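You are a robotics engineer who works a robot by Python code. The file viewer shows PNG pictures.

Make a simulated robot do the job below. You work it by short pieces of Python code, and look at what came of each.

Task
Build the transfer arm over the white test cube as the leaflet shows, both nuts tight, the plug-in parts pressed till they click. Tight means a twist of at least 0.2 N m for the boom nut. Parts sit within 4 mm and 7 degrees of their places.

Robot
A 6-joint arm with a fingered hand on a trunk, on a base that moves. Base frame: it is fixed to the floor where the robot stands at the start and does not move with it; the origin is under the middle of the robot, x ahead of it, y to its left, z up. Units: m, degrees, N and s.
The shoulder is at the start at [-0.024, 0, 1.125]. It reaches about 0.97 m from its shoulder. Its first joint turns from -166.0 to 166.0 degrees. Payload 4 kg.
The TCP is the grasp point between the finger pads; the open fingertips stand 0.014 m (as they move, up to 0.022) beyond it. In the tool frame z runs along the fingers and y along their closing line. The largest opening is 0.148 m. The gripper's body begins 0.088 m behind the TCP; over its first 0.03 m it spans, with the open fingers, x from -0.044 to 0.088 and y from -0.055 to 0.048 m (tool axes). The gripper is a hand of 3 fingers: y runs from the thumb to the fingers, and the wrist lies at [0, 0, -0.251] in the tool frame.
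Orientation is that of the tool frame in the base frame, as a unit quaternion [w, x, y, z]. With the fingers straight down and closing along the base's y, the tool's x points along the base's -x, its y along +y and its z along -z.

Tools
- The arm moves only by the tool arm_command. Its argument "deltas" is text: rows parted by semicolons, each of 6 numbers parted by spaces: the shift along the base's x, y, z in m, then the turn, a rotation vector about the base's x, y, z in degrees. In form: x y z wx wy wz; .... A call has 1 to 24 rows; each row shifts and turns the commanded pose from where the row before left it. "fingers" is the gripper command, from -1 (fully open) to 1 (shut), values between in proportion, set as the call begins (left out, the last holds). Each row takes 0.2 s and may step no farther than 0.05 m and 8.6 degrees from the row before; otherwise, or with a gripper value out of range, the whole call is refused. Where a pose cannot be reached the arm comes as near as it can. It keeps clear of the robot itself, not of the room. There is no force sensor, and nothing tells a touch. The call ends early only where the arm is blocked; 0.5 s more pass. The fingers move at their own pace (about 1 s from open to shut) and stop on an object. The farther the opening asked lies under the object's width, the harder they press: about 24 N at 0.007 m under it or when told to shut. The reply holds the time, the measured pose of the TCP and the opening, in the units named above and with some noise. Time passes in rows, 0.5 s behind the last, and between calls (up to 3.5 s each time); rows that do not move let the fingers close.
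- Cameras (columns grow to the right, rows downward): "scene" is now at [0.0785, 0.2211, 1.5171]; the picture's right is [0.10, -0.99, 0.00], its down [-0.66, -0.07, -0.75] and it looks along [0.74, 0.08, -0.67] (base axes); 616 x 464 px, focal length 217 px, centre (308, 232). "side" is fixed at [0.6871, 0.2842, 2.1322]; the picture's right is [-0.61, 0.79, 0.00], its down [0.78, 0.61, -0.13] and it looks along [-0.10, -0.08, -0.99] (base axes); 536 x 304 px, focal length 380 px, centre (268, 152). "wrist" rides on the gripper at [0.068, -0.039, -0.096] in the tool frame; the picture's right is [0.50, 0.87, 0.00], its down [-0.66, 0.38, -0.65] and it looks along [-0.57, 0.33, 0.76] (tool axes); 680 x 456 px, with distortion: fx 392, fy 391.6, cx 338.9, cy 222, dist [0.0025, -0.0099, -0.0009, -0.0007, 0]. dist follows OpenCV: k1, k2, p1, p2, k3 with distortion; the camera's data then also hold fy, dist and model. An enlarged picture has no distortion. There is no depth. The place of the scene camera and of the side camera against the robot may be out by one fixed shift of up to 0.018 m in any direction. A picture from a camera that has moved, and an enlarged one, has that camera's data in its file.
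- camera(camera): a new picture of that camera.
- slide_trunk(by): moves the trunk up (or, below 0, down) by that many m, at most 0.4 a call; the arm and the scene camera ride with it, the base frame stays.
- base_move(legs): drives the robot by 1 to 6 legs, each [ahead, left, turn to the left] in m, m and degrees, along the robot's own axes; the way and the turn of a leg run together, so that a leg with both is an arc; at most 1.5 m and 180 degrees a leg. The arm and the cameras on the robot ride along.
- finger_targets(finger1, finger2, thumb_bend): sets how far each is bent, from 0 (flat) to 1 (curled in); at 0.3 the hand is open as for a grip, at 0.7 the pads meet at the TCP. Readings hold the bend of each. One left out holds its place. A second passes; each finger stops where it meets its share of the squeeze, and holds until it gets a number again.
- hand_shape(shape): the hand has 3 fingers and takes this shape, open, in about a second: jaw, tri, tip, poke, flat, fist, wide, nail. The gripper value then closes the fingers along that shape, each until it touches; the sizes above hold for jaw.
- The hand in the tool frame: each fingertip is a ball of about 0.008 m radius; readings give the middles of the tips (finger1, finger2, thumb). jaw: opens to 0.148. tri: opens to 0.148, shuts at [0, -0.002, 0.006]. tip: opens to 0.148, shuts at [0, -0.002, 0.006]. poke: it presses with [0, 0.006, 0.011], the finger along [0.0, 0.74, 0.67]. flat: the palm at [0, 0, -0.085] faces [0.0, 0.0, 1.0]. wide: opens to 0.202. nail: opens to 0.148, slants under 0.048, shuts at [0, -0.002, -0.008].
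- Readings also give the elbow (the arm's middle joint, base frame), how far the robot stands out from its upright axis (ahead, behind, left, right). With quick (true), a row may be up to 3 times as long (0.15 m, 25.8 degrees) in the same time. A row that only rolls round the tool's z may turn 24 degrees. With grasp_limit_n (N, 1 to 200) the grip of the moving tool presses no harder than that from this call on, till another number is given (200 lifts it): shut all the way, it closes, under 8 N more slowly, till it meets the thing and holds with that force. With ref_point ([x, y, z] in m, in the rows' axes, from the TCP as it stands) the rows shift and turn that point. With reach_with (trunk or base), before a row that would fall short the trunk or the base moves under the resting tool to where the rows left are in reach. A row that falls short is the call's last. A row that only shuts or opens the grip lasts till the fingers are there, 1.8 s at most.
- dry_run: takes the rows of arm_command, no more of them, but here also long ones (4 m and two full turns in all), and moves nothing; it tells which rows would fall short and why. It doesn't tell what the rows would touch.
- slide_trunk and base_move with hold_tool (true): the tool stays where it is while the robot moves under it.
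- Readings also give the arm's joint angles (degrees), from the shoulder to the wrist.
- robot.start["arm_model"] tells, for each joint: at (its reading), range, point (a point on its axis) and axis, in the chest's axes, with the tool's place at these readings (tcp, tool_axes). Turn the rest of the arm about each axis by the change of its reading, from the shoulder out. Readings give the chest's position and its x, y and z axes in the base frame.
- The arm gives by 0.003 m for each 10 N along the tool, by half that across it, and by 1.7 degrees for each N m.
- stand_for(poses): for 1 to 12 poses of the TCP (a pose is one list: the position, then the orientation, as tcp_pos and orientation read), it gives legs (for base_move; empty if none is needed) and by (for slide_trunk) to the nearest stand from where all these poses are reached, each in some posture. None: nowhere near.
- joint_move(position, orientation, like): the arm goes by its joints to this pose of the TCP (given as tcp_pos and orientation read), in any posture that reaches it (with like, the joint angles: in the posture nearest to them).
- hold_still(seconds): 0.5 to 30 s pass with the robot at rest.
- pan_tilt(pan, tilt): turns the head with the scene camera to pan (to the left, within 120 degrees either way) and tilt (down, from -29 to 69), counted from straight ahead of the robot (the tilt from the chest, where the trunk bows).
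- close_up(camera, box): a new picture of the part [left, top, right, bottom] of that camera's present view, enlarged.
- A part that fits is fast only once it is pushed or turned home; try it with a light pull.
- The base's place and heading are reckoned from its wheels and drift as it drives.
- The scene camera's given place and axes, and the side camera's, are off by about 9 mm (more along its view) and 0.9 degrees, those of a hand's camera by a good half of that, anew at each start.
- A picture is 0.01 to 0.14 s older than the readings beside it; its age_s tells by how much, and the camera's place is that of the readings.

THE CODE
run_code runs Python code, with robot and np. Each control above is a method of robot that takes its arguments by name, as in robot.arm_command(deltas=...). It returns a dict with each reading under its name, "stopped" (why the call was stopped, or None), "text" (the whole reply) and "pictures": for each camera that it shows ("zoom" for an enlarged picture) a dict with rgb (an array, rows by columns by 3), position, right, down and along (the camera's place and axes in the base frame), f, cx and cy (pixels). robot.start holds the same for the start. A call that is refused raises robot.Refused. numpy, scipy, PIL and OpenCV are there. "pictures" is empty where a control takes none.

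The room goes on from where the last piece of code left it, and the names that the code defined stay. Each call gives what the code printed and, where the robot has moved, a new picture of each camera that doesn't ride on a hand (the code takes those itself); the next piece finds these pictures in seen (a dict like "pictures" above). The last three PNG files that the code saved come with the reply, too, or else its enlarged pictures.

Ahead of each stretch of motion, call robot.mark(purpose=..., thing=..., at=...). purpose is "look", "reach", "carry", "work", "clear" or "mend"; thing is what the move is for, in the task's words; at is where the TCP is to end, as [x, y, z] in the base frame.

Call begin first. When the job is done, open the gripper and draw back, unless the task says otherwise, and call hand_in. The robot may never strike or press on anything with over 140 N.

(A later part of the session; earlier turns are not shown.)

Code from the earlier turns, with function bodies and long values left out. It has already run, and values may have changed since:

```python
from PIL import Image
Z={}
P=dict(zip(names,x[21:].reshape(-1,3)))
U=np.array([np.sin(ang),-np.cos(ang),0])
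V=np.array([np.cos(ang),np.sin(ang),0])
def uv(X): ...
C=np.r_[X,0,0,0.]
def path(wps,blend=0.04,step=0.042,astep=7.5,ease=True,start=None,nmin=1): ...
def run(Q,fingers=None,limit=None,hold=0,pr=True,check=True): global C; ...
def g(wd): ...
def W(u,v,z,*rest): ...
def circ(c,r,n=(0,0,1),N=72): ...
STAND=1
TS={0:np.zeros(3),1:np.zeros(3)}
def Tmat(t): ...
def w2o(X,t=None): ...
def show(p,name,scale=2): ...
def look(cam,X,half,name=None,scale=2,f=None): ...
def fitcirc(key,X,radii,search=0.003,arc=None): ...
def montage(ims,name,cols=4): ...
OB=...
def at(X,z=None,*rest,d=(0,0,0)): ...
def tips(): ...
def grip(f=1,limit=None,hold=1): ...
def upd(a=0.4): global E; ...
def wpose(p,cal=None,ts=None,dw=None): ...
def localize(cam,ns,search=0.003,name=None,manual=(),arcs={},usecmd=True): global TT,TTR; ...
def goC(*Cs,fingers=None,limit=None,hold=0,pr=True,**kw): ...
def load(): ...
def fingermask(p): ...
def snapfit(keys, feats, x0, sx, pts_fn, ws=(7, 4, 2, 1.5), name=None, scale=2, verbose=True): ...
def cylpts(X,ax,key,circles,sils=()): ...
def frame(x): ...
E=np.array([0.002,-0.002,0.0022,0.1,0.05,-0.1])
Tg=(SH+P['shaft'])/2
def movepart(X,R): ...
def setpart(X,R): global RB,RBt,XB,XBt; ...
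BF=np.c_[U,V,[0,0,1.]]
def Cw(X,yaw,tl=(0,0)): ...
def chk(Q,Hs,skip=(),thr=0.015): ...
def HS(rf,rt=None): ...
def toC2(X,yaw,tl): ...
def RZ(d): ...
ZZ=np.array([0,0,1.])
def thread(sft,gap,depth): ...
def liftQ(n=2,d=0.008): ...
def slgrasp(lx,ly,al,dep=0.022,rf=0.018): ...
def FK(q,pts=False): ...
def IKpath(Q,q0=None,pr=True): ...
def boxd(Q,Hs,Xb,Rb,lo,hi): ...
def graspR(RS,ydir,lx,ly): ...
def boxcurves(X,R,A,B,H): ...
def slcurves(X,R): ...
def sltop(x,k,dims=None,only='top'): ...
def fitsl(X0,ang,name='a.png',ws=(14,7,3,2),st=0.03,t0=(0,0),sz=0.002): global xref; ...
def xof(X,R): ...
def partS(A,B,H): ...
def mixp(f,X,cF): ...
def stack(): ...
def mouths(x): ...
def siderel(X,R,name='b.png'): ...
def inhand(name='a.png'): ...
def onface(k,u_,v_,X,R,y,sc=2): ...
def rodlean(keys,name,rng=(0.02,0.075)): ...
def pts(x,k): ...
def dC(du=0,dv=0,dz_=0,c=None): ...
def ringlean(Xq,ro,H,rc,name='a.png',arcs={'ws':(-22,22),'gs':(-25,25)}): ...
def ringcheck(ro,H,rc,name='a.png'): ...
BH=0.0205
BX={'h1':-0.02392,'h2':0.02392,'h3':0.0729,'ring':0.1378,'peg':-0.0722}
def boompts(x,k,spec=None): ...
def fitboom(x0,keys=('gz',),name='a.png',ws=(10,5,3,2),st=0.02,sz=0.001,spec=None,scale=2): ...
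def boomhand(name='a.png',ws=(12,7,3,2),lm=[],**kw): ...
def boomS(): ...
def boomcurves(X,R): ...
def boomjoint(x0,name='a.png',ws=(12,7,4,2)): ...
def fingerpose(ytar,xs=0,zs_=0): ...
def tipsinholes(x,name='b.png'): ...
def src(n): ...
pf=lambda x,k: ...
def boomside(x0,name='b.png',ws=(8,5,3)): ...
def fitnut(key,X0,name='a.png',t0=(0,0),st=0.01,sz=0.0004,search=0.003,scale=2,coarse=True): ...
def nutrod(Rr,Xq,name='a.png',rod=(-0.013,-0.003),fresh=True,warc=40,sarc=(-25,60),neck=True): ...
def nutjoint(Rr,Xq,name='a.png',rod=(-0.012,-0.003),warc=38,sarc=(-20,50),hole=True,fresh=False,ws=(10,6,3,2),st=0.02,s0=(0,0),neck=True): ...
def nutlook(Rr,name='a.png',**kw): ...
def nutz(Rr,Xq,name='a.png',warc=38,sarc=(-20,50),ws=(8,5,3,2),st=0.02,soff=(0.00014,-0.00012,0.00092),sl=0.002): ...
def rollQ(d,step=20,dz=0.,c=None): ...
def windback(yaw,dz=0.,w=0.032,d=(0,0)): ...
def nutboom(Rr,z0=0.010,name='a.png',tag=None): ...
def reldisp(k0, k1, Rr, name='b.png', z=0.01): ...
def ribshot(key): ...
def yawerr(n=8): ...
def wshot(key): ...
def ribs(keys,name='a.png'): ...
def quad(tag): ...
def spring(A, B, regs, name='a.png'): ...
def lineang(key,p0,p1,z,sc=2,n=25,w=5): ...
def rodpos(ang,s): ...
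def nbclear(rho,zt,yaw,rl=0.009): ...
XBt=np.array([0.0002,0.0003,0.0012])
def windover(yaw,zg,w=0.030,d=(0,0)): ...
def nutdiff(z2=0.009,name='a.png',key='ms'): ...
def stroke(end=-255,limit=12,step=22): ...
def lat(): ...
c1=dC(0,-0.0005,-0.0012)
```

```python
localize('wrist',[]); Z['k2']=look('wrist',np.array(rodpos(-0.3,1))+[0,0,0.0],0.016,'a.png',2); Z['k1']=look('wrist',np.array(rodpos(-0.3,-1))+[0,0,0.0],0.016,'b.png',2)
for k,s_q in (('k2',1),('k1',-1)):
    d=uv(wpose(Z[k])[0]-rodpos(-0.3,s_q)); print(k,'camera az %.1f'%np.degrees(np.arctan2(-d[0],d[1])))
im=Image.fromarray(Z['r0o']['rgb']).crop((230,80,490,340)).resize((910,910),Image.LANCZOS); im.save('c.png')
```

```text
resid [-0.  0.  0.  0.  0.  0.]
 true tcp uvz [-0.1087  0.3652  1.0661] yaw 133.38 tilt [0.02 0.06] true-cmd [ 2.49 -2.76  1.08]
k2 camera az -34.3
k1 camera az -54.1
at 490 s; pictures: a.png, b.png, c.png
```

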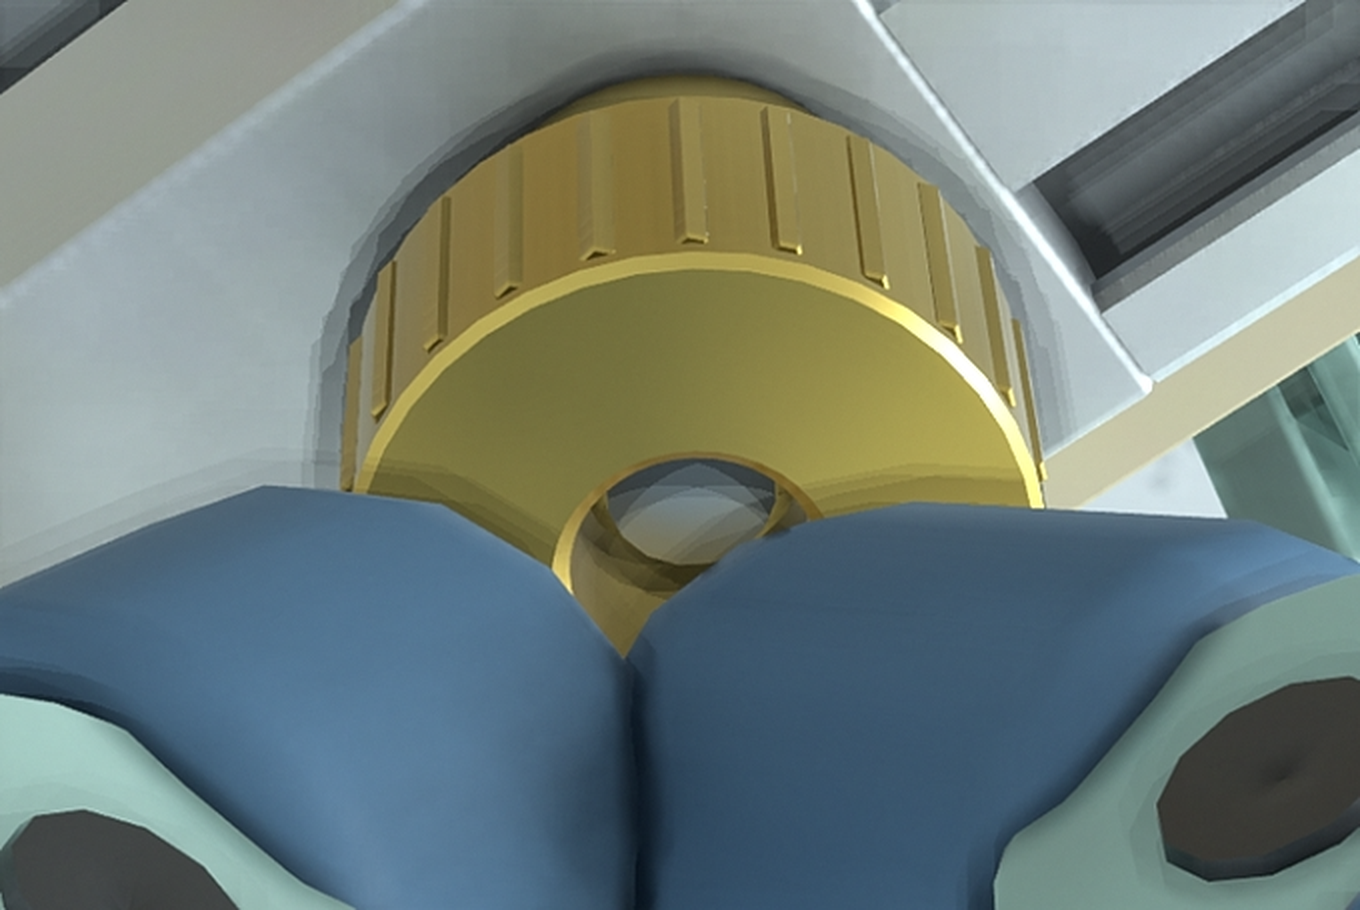

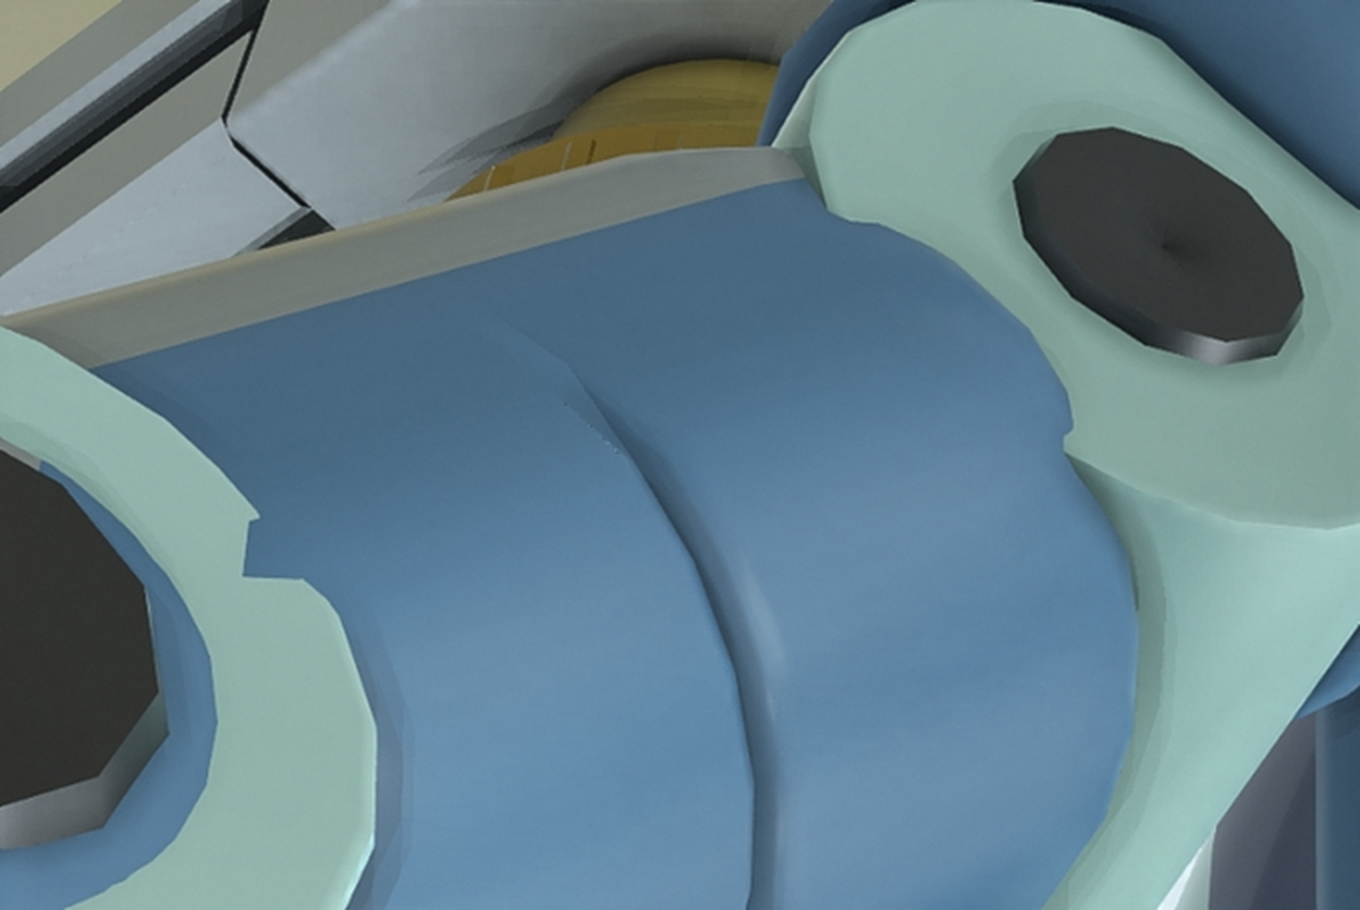

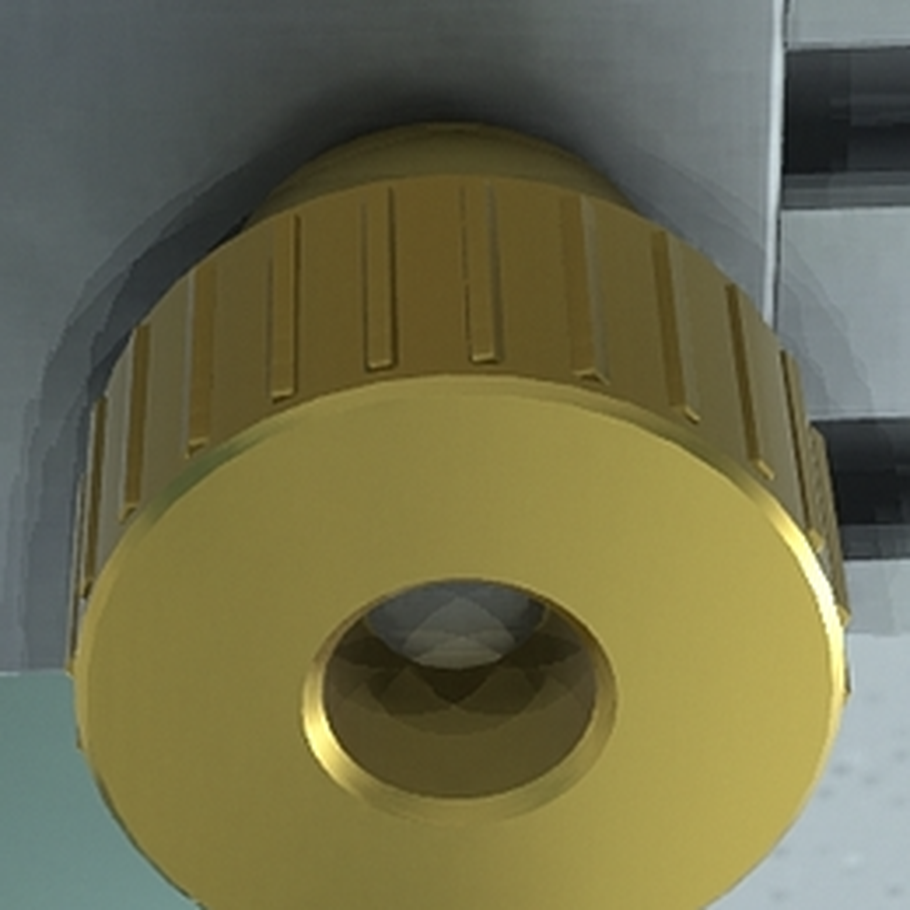

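```python
RL2=rodpos(-0.3,-1); RR2=rodpos(-0.3,1)
OB['nutL']=[(RL2[:2],0.012,1.0328)]; OB['nutR']=[(RR2[:2],0.012,1.0328)]; OB.pop('rodR',None)
E[:3]=[0.0018,-0.0028,0.0013]; E[3:]=[0.05,0.05,0.05]
cB=Cw(at(P['bush'],0.885),-189)
Q=path([Cw(W(-0.15,0.42,1.075),-218),Cw(W(-0.285,0.50,1.0),-194),cB],blend=[0.04,0.06])
chk(Q,HS(0.039),thr=0.03); IKpath(Q)
robot.mark(purpose='reach',thing='black bushing',at=list(map(float,w2o(np.array(at(P['bush'],0.839))))))
run(Q,fingers=g(0.062),limit=200); upd(); tips(); lat(); localize('wrist',['bush'])
Z['ws']=look('wrist',np.array(P['bush'])-[0,0,0.018],0.04,'a.png',2); Z['gs']=look('scene',np.array(P['bush'])-[0,0,0.018],0.04,'b.png',2)
```

```text
10 rows; near {'nutL': 23.1, 'nutR': 27.6}
 min [ -9. -18. 119.  -3.  34. 125.] max [ 30.  14. 128.   6.  62. 132.   0.] end [ -9.  14. 122.  -3.  34. 131.]
t=492.2 tcp [0.3647 0.4667 0.8832] err mm [ 0.81 -0.36 -0.47] yaw -189.04 (-189.05) tilt [-0.28 -0.24] w 0.0604 stop None
E [ 1.51 -2.29  0.39] [ 0.03 -0.06 -0.04] last [ 1.07 -1.51 -0.98]
tips r [38.8 39.2 38.9] z [6.  6.3 6.1] centre [-0.25  0.08] R-8 30.98 bend [0.53, 0.53, 0.53]
finger side bend mm [0.8 1.1] j6 131.8 j1 -9.6
  bush [-1.51  0.4 ] r [12.98 23.92]
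 resid [-0.1  0.3  0.1 -0.1 -0.  -0.  -0.   0.1]
 true tcp uvz [-0.305   0.5036  0.8834] yaw 171.24 tilt [-0.28 -0.23] true-cmd [ 1.08 -1.87 -0.3 ]
at 492 s; pictures: scene, side, a.png, b.png
```

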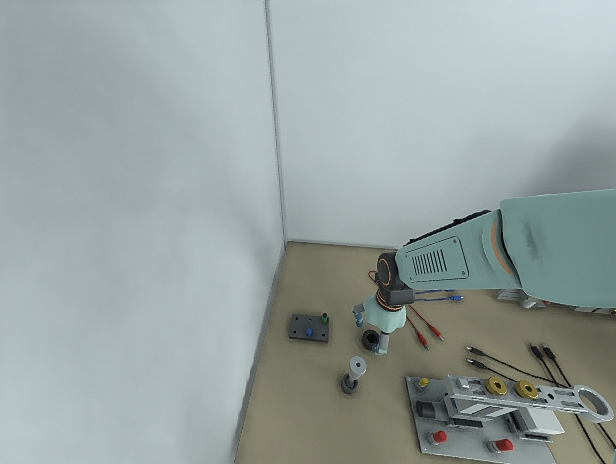

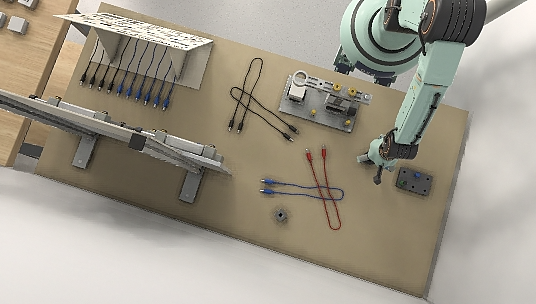

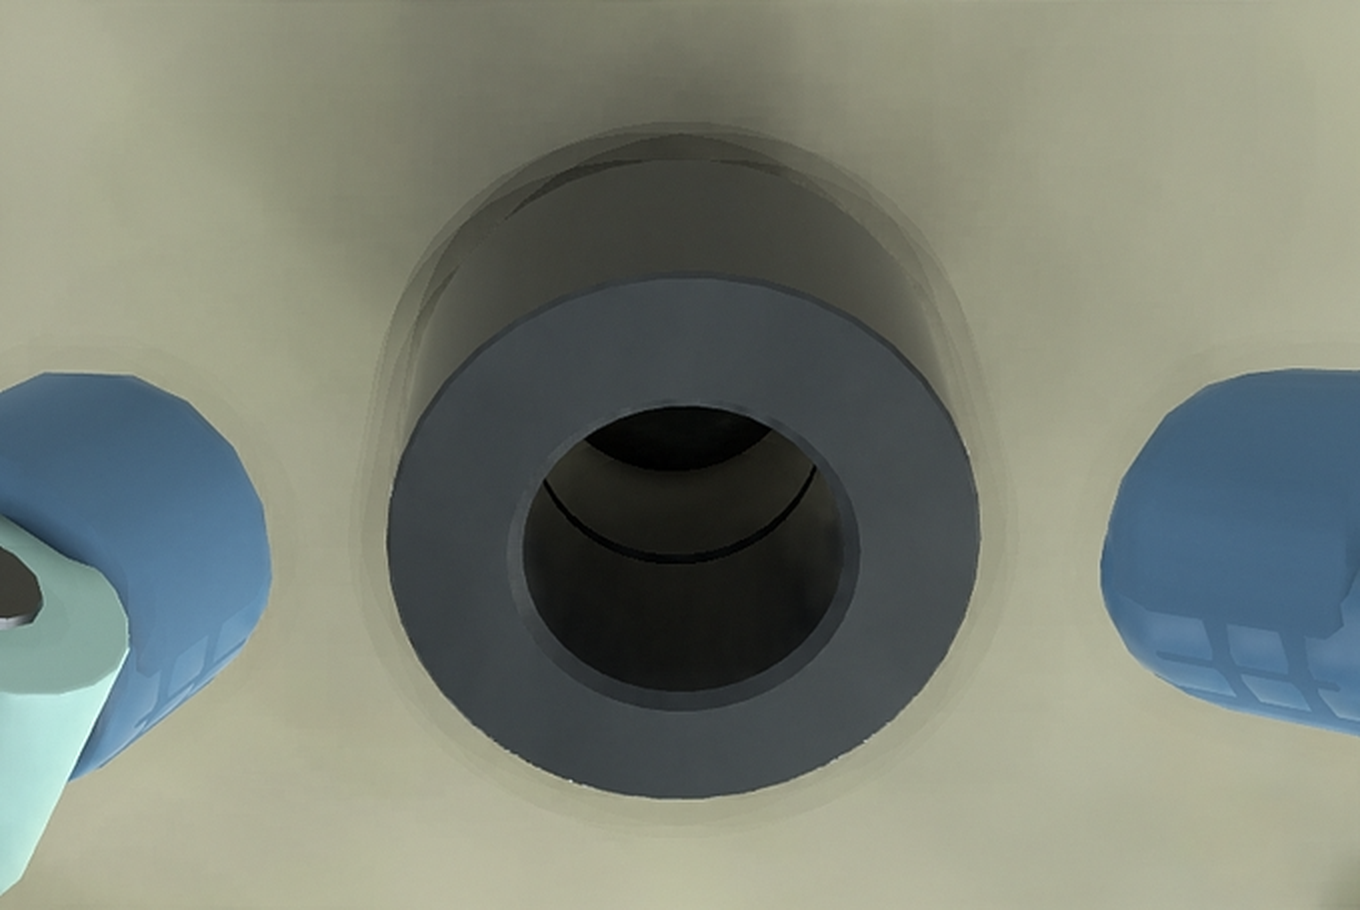

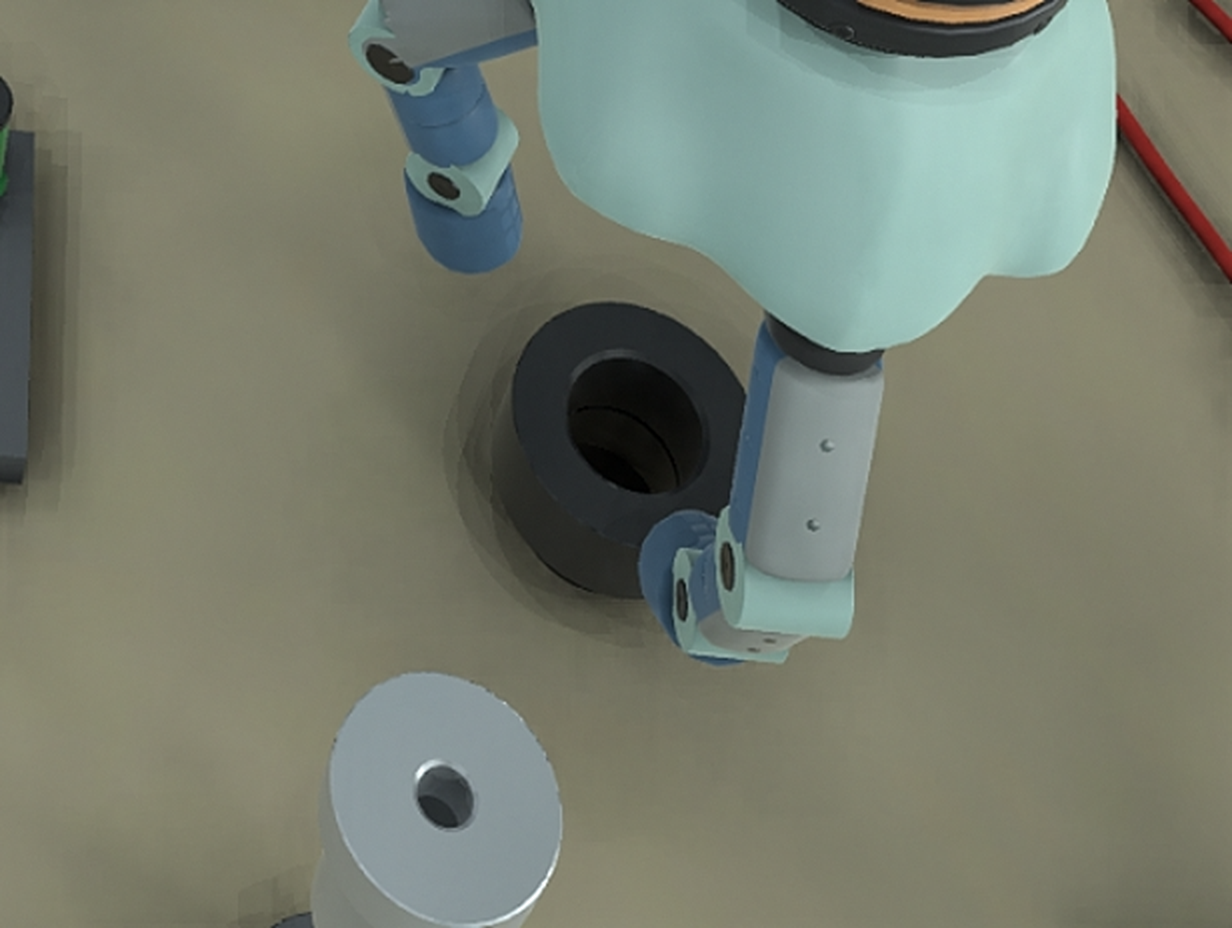

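```python
Z['ws']['_m']=np.zeros(Z['ws']['rgb'].shape[:2],np.uint8); Xb_=np.array(P['bush'])
pf=lambda x,k: cylpts(Xb_+x[0]*U+x[1]*V,ZZ,k,[(0,0.0129,0,355),(0,0.0239,100,260),(-x[2],0.024,-60,60),(-x[3],0.0129,130,230),(-x[4],0.0129,150,210)])
x,sd=snapfit(['ws'],None,[0,0,0.021,0.022,0.041],[.001,.001,.003,.003,.003],pf,ws=(14,8,4,2),name='a.png',scale=1); print(x)
xb=boomside(np.r_[at(Tg,1.011),np.radians(-0.7),0,0],name=None)
RING=xb[:3]+frame(xb)[:,0]*BX['ring']; RING[2]=1.011
Z['gr']=look('scene',RING,0.035,'b.png',2); c,r=fitcirc('gr',RING,[0.0173,0.0238],0.003); print('scene ring',uv(c),r)
Z['t']=look('scene',W(-0.0666,0.7825,0.82),0.03,'c.png',2)
```

```text
snap n [110] median px 0.32
[-0.      0.0001  0.0218  0.0214  0.04  ]
 snap n [201] median px 0.57
centre [0.42 0.29 0.04] ang -0.57 ring [0.006  0.3614 1.0111]
scene ring [0.0059 0.3611 1.011 ] [np.float64(0.0177), np.float64(0.0238)]
at 492 s; pictures: a.png, b.png, c.png
```

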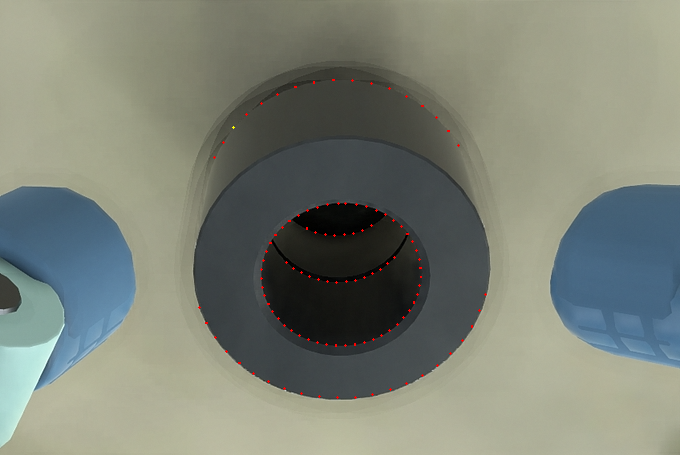

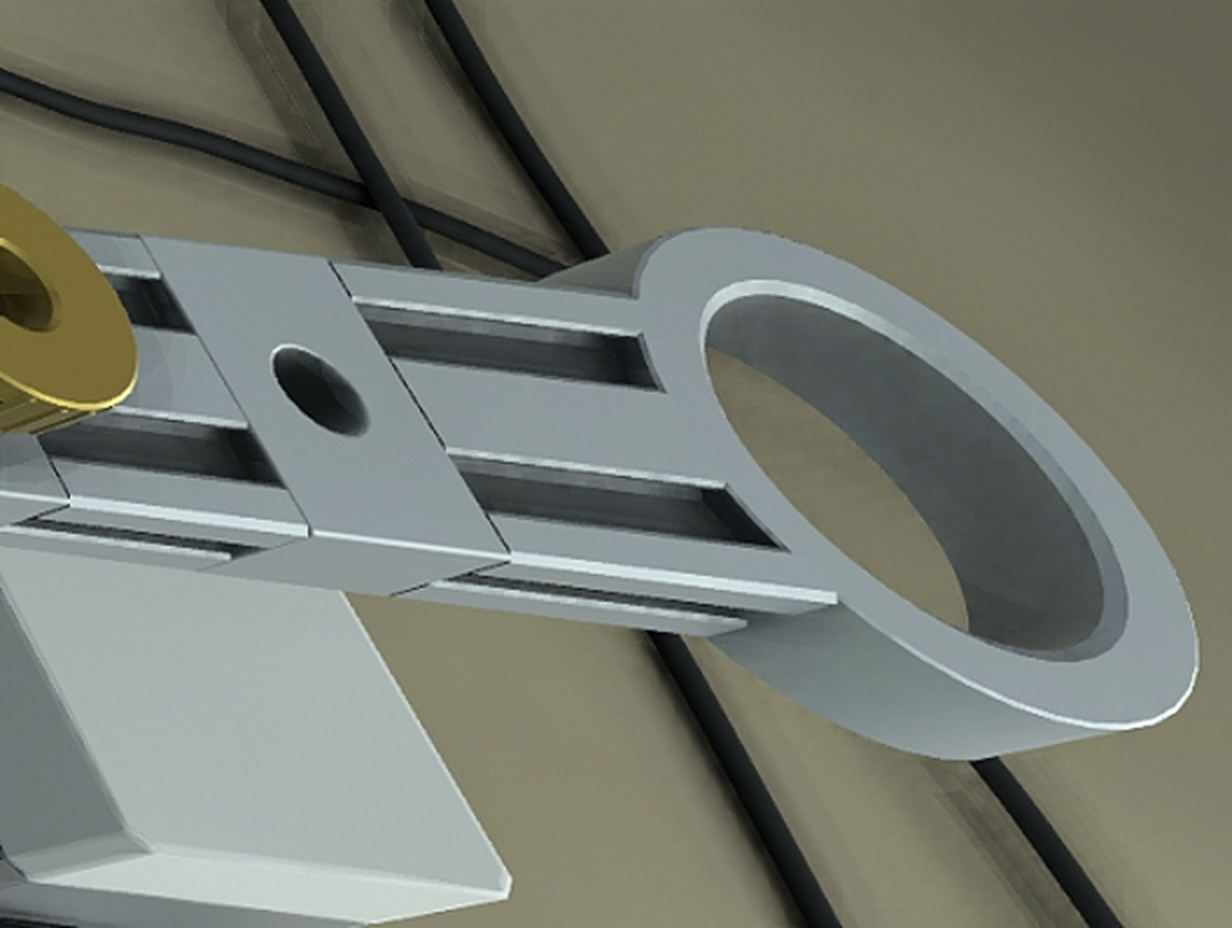

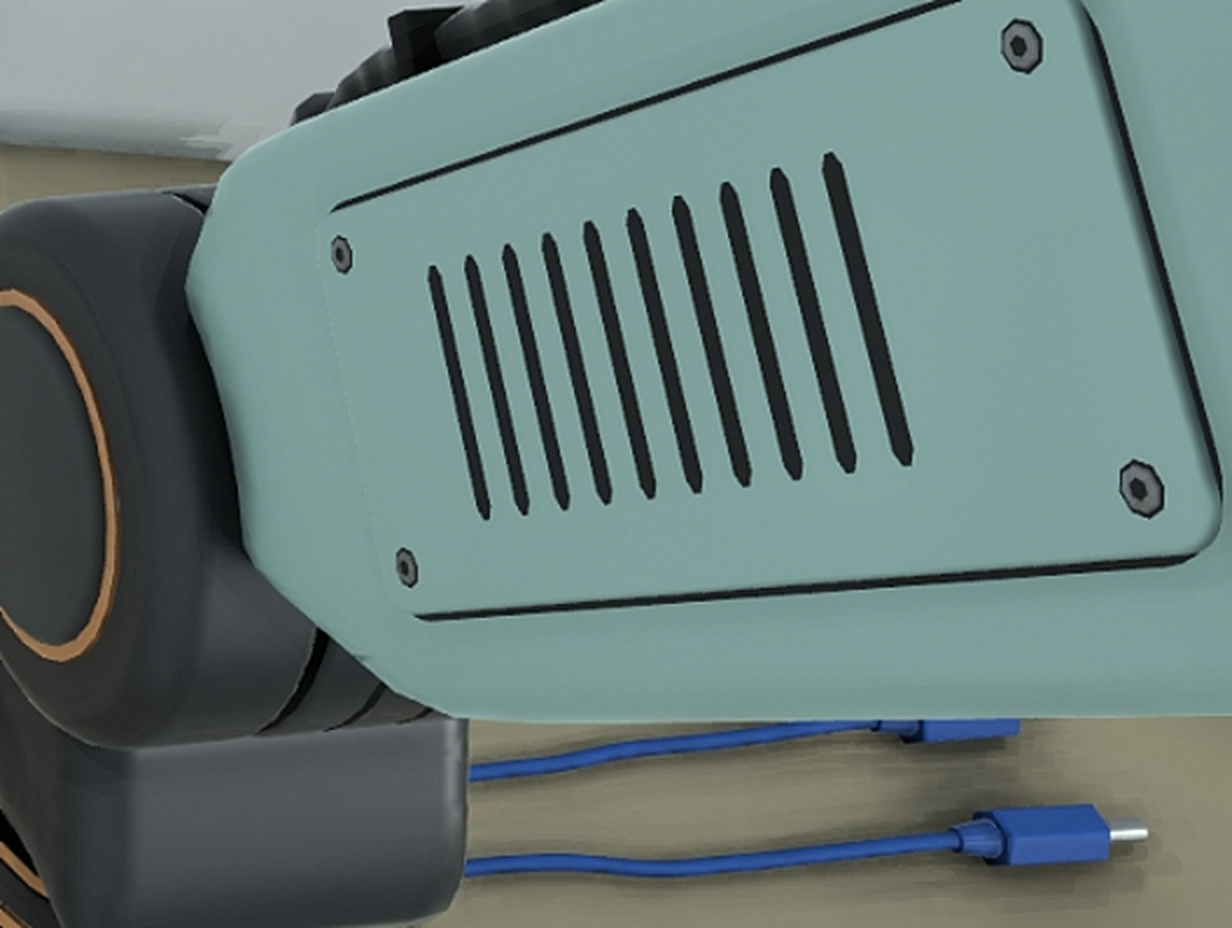

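```python
c1=toC2(at(P['bush'],0.8408),-189.0,(0,0)); c1[3]=-189+(c1[3]+189+180)%360-180; goC(c1,step=0.014)
localize('wrist',['bush']); d=np.array(at(P['bush'],TT[2]))-TT; print('left',uv(d)*1e3)
assert np.linalg.norm(d)<0.0035
dd=Tmat(TS[STAND]).T@(d*0.9); c1=C+np.r_[dd[:2],0,0,0,0]
run(np.array([C,c1]) if np.linalg.norm(d)>0.0012 else np.array([C,C]),fingers=None if np.linalg.norm(d)>0.0012 else 1,limit=12); grip(1,12,2); localize('wrist',[])
Z['ws']=look('wrist',TT-[0,0,0.005],0.035); c,r=fitcirc('ws',np.array(at(TT,0.8442)),[0.0129,0.0239],0.003); print(uv(c),r); setpart(c,BF); print(XBt*1e3); show('ws','a.png',1)
OB.pop('bush',None); HB=0.0417
Xt=np.array(at(RING,1.011+0.008+HB))
cF=movepart(Xt,BF); print(cF)
Q0=liftQ(2)
Q1=path([mixp(0.05,at(P['bush'],0.97),cF),mixp(0.5,W(-0.17,0.48,1.085),cF),mixp(0.95,W(-0.01,0.375,1.095),cF),cF+[0,0,0.014,0,0,0],cF],blend=[0.05,0.06,0.02,0.008],start=Q0[-1])
Hb=np.vstack([HS(0.03),[[0.014*np.cos(q),0.014*np.sin(q),0.035,0.004] for q in np.arange(8)*np.pi/4],[[0.02*np.cos(q),0.02*np.sin(q),0.015,0.005] for q in np.arange(8)*np.pi/4]])
Q=np.vstack([Q0,Q1[1:]]); chk(Q[3:],Hb,thr=0.03); IKpath(Q)
```

```text
t=493.7 tcp [0.3652 0.463  0.8421] err mm [ 0.64 -3.15  0.95] yaw -189.19 (-189.01) tilt [0.14 0.17] w 0.0604 stop None
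  bush [-0.32  0.5 ] r [12.9  24.12]
 resid [ 0.1  2.1  0.1 -0.6  0.   0.   0.   0.5]
 true tcp uvz [-0.3025  0.5029  0.8423] yaw 171.10 tilt [0.11 0.22] true-cmd [ 0.59 -3.49  1.21]
left [-1.3479  1.0309  0.    ]
t=494.1 tcp [0.3647 0.4629 0.8421] err mm [-0.32 -4.72  1.03] yaw -189.27 (-189.01) tilt [0.07 0.28] w 0.0604 stop None
t=495.5 tcp [0.3646 0.4628 0.8421] err mm [-0.44 -4.79  1.03] yaw -189.28 (-189.01) tilt [0.08 0.28] w 0.0414 stop None
tips r [28.1 29.3 29.8] z [6.  6.2 5.8] centre [-0.72 -0.74] R-8 21.07 bend [0.59, 0.59, 0.58]
 resid [0. 0. 0. 0. 0. 0.]
 true tcp uvz [-0.3036  0.5043  0.8416] yaw 171.01 tilt [0.08 0.28] true-cmd [ 1.05 -3.41  0.52]
[-0.3038  0.5051  0.8442] [np.float64(0.01302), np.float64(0.02398)]
[ 0.6201 -0.5935 -2.5885]
[   0.339     0.1271    1.0576 -189.0072    0.2279    0.174 ]
13 rows; near {'boom': 7.9}
 min [ -9.  -9. 113.  -3.  28.  68.] max [ 48.  20. 122.   8.  67. 131.   0.] end [ 48.  -6. 119.   8.  61.  68.]
at 496 s; pictures: scene, side, a.png
```

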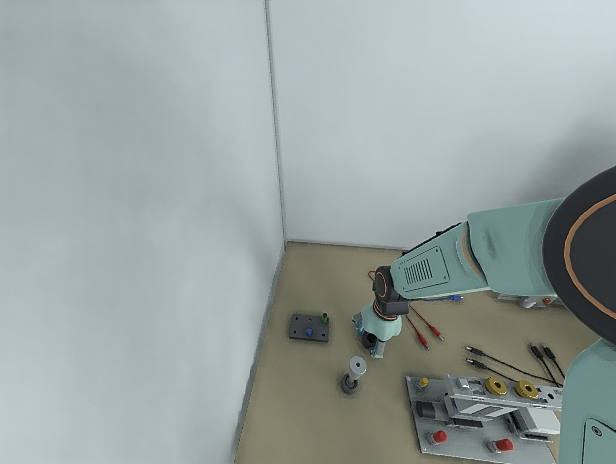

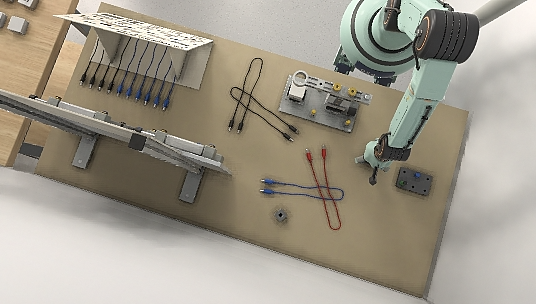

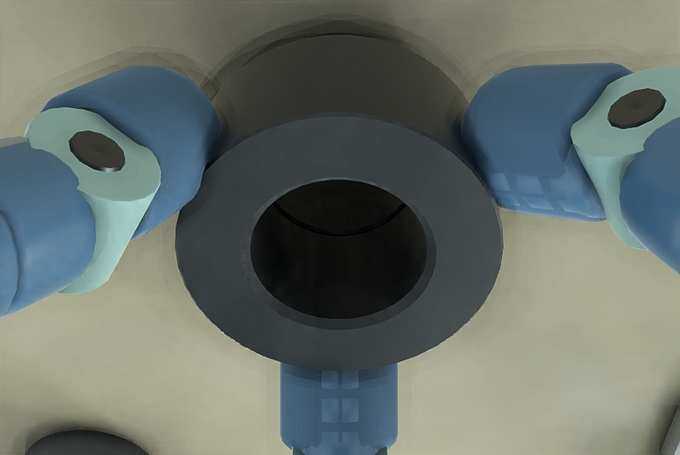

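```python
robot.mark(purpose='carry',thing='black bushing',at=list(map(float,cF[:3]+E[:3]-[0,0,0.028])))
run(Q); upd(); tips(); localize('wrist',[]); Xq=TT+TTR@XBt; print(uv(Xq-RING)*1e3)
Z['ws']=look('wrist',Xq-[0,0,0.03],0.05,'a.png',2); Z['gs']=look('scene',Xq-[0,0,0.04],0.05,'b.png',2); Z['gd']=look('side',Xq-[0,0,0.04],0.05,'c.png',2)
```

```text
t=499.1 tcp [0.3409 0.1237 1.0589] err mm [ 1.94 -3.41  1.33] yaw -189.21 (-189.01) tilt [0.35 0.15] w 0.0415 stop None
E [ 1.85 -2.53  0.9 ] [-0.06  0.01 -0.04] last [ 2.37 -2.9   1.67]
tips r [27.9 28.1 29.8] z [4.1 6.5 5.8] centre [-0.1  -1.19] R-8 20.61 bend [0.6, 0.59, 0.58]
 resid [-0. -0.  0.  0.  0.  0.]
 true tcp uvz [0.0059 0.3618 1.0589] yaw 171.08 tilt [0.35 0.15] true-cmd [ 2.15 -2.74  1.34]
[-0.2307  1.248  50.5232]
at 499 s; pictures: scene, side, a.png, b.png, c.png
```

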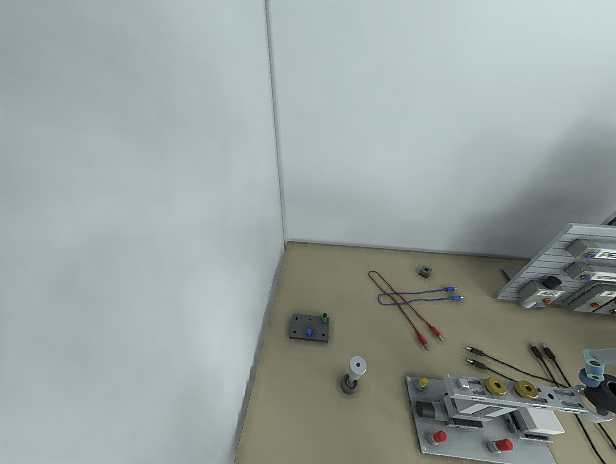

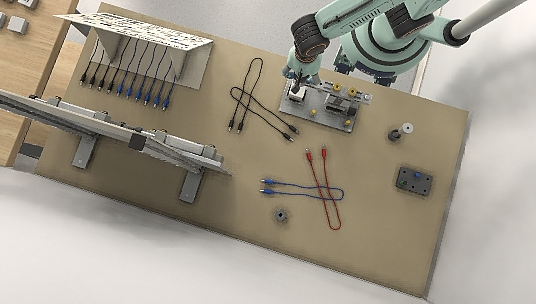

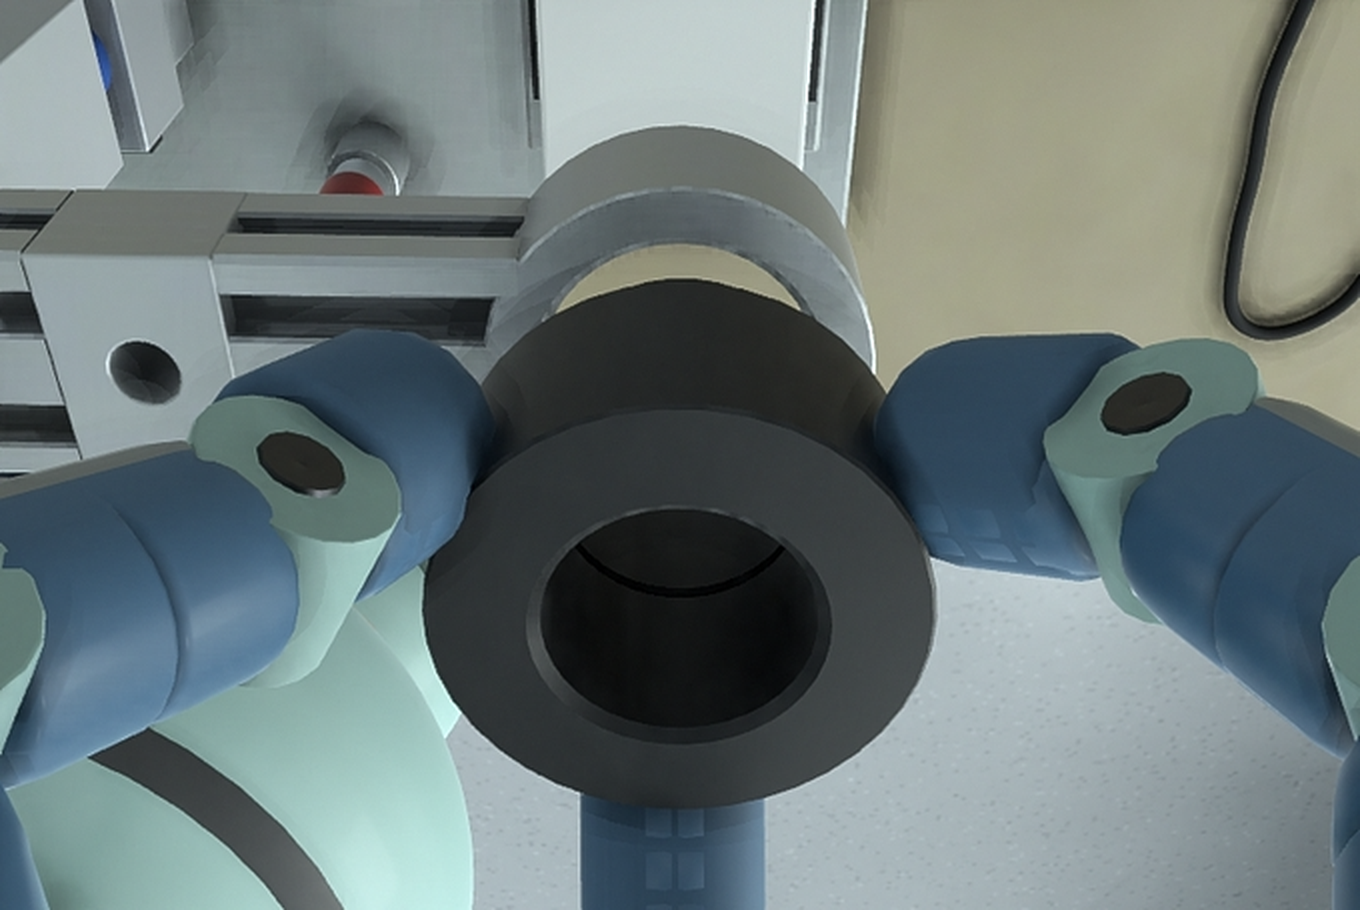

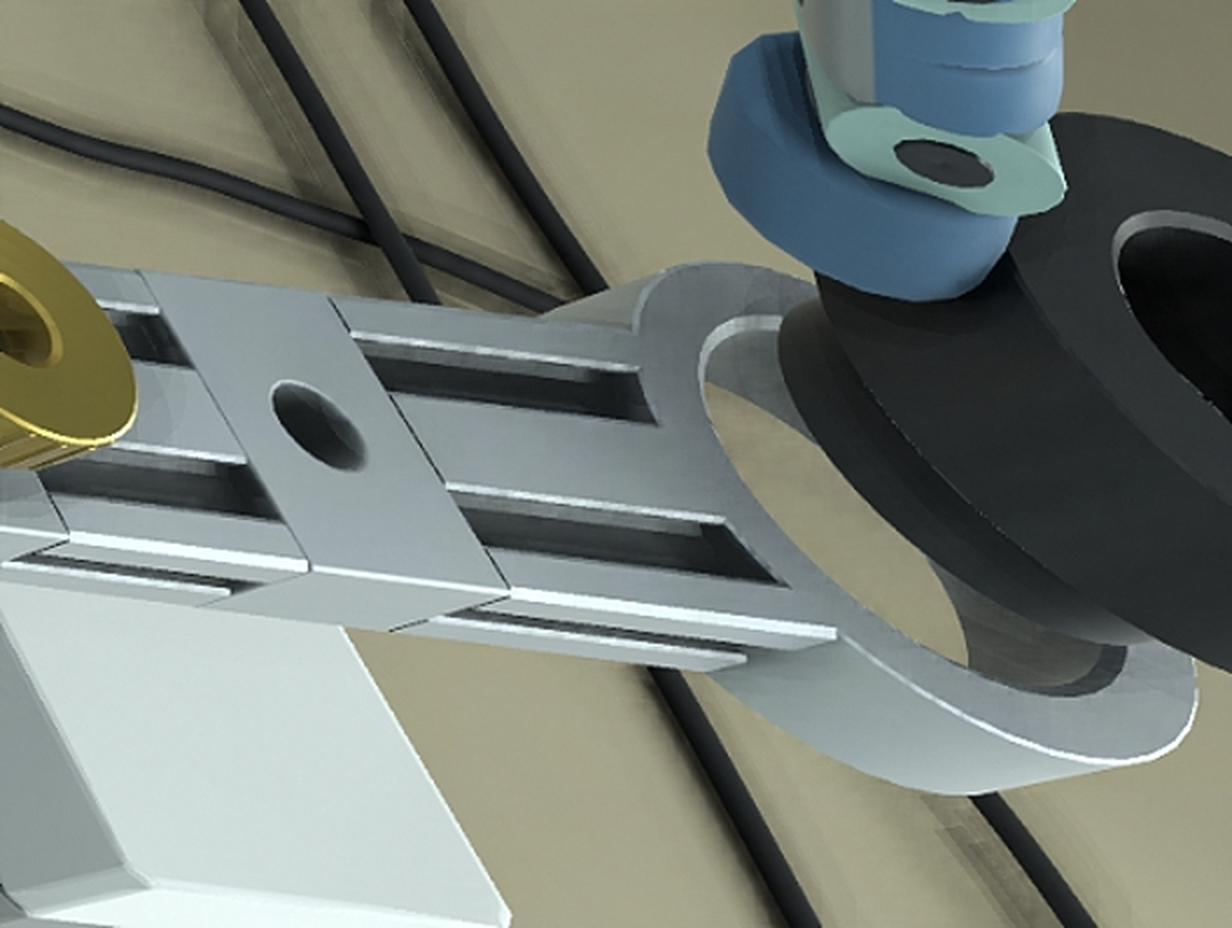

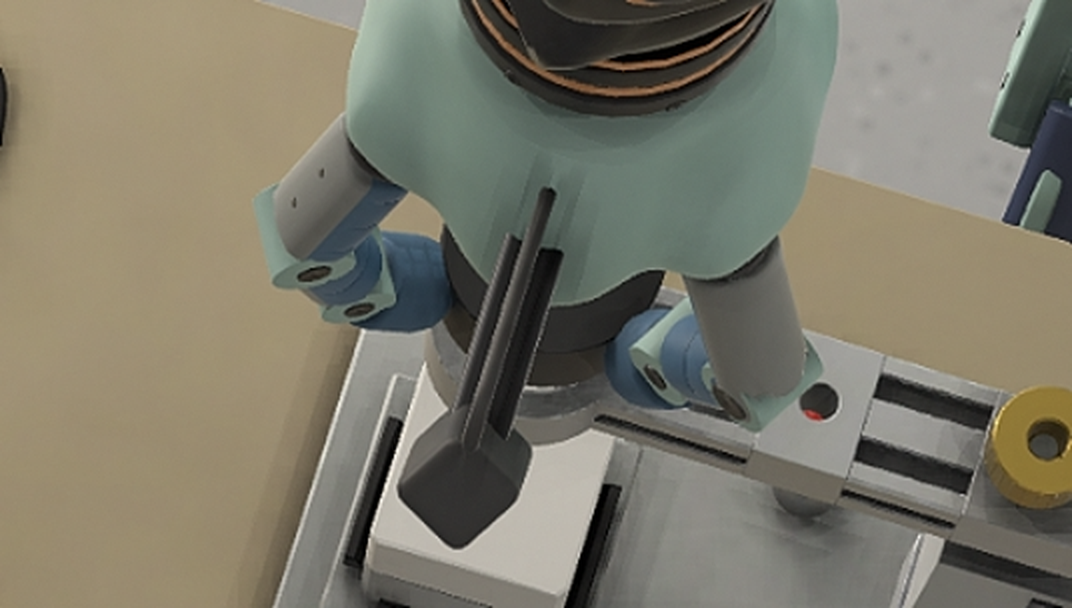

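```python
for k in ('ws','gs'): Z[k]['_m']=fingermask(Z[k])
def bpts(x,k):
    ax=ZZ+x[3]*U+x[4]*V; ax/=np.linalg.norm(ax); off=x[5:8] if k=='ws' else x[8:11]
    if k=='ws':
        L=cylpts(x[:3]+off,ax,k,[(0,0.0129,0,355),(0,0.0239,-40,40),(0,0.0239,80,150),(0,0.0239,210,280),(-0.0218,0.024,-45,45)])
        L+=cylpts(RING+off,ZZ,k,[(-0.0003,0.0239,-45,45),(-BH,0.0239,-45,45),(-0.0012,0.0169,-45,45)])+[circ(RING+off+RZ(-0.57)@U*(BX['h3']-BX['ring']),0.0042,ZZ)]
    else:
        L=cylpts(x[:3]+off,ax,k,[(-HB,x[11],-75,75),(-0.0218,0.024,-30,60),(0,0.0239,-25,20)])
        L+=cylpts(RING+off,ZZ,k,[(-0.0003,0.0239,30,110),(-BH,0.0239,30,80),(0,0.0178,-70,60)])+[circ(RING+off+RZ(-0.57)@U*(BX['h3']-BX['ring']),0.0042,ZZ)]
    return L
x,sd=snapfit(['ws','gs'],None,np.r_[Xq,0,0,np.zeros(6),0.0163],[.003]*3+[0.015]*2+[.001]*3+[.0007]*3+[.0005],bpts,ws=(14,8,4,2),name='a.png',scale=1.3)
ax=ZZ+x[3]*U+x[4]*V; mo=uv(x[:3]-ax*HB-RING)
print('top',np.round(uv(x[:3]-RING)*1e3,2),'mouth',np.round(mo*1e3,2),'lean',np.round(np.degrees(x[3:5]),2),'offs',np.round(uv(x[5:8])*1e3,2),np.round(uv(x[8:11])*1e3,2),'rn',x[11],'sd',np.round(sd[:3]*1e3,2),np.round(np.degrees(sd[3:5]),2))
```

```text
snap n [196, 141] median px 0.26
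top [-0.46  1.66 49.69] mouth [0.44 1.75 7.99] lean [-1.24 -0.13] offs [ 0.03 -0.66  0.67] [ 0.47  0.1  -0.5 ] rn 0.014768359125225186 sd [0.11 0.13 0.13] [0.56 0.3 ]
at 499 s; pictures: a.png
```

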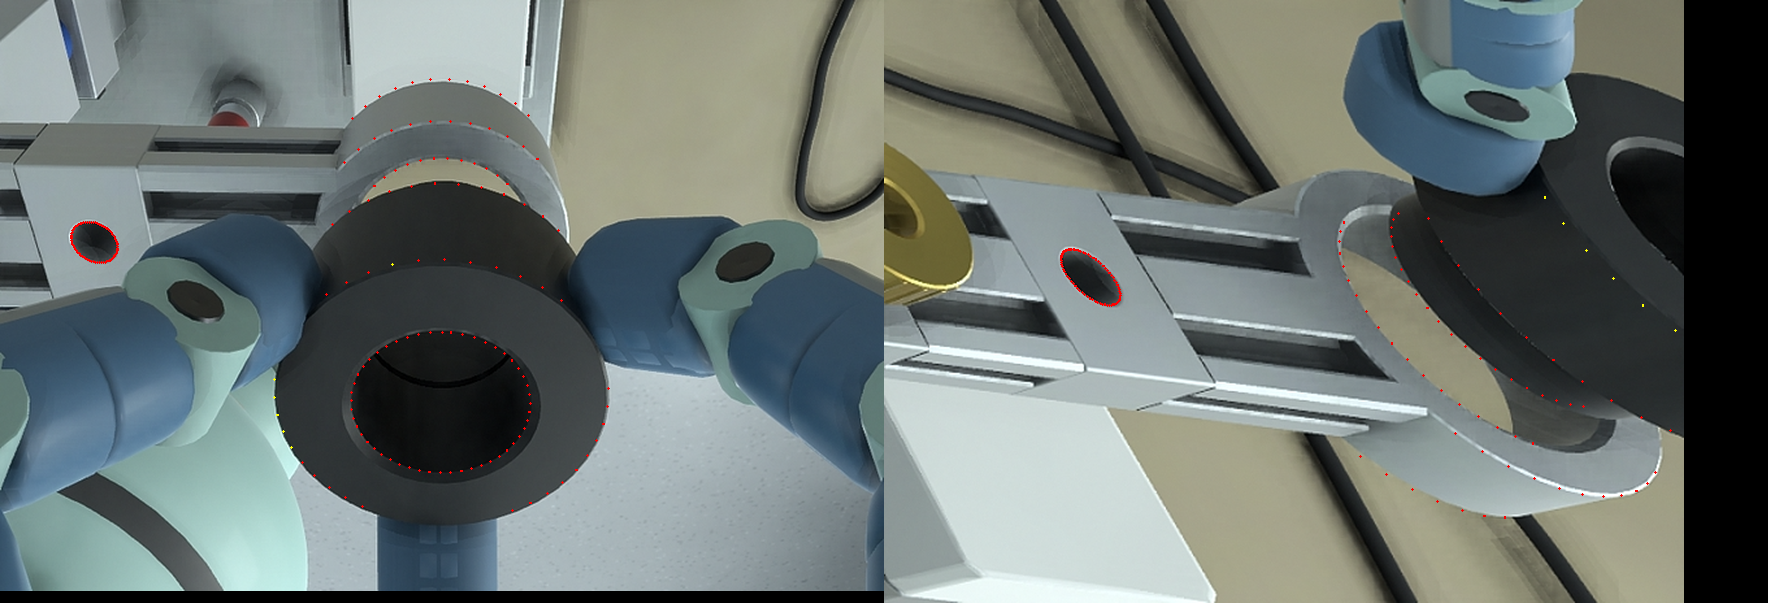

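```python
setpart(x[:3]+x[5:8],BF); print(XBt*1e3)
def bushlook(name='a.png'):
    localize('wrist',[]); Xq=TT+TTR@XBt; Z['ws']=look('wrist',Xq-[0,0,0.015],0.045); Z['gs']=look('scene',Xq-[0,0,0.025],0.05)
    c,r=fitcirc('ws',Xq,[0.0129,0.0239],0.004); print('pred',np.round(uv(Xq-RING)*1e3,2),'seen',np.round(uv(c-RING)*1e3,2),np.round(np.array(r)*1e3,2))
    montage([Image.fromarray(Z[k]['rgb']) for k in ('ws','gs')],name,2); return Xq
run(thread([0.0002,0.0006],0.008,0.012)); load(); tips(); Xq=bushlook()
```

```text
[ 0.3021 -0.6426 -2.4285]
t=500.7 tcp [0.3408 0.1246 1.0401] err mm [ 2.38 -2.42  2.55] yaw -189.25 (-189.01) tilt [0.12 0.08] w 0.0412 stop None
z give mm 0.7 (~2 N)
tips r [27.9 27.6 29.8] z [6.2 6.2 5.8] centre [ 0.2  -1.35] R-8 20.46 bend [0.59, 0.59, 0.58]
 resid [0. 0. 0. 0. 0. 0.]
 true tcp uvz [0.0054 0.3614 1.0389] yaw 171.04 tilt [0.12 0.08] true-cmd [ 2.25 -2.37  1.31]
pred [-0.96  0.63 30.34] seen [-0.46  1.02 30.34] [13.02 24.14]
at 501 s; pictures: scene, side, a.png
```

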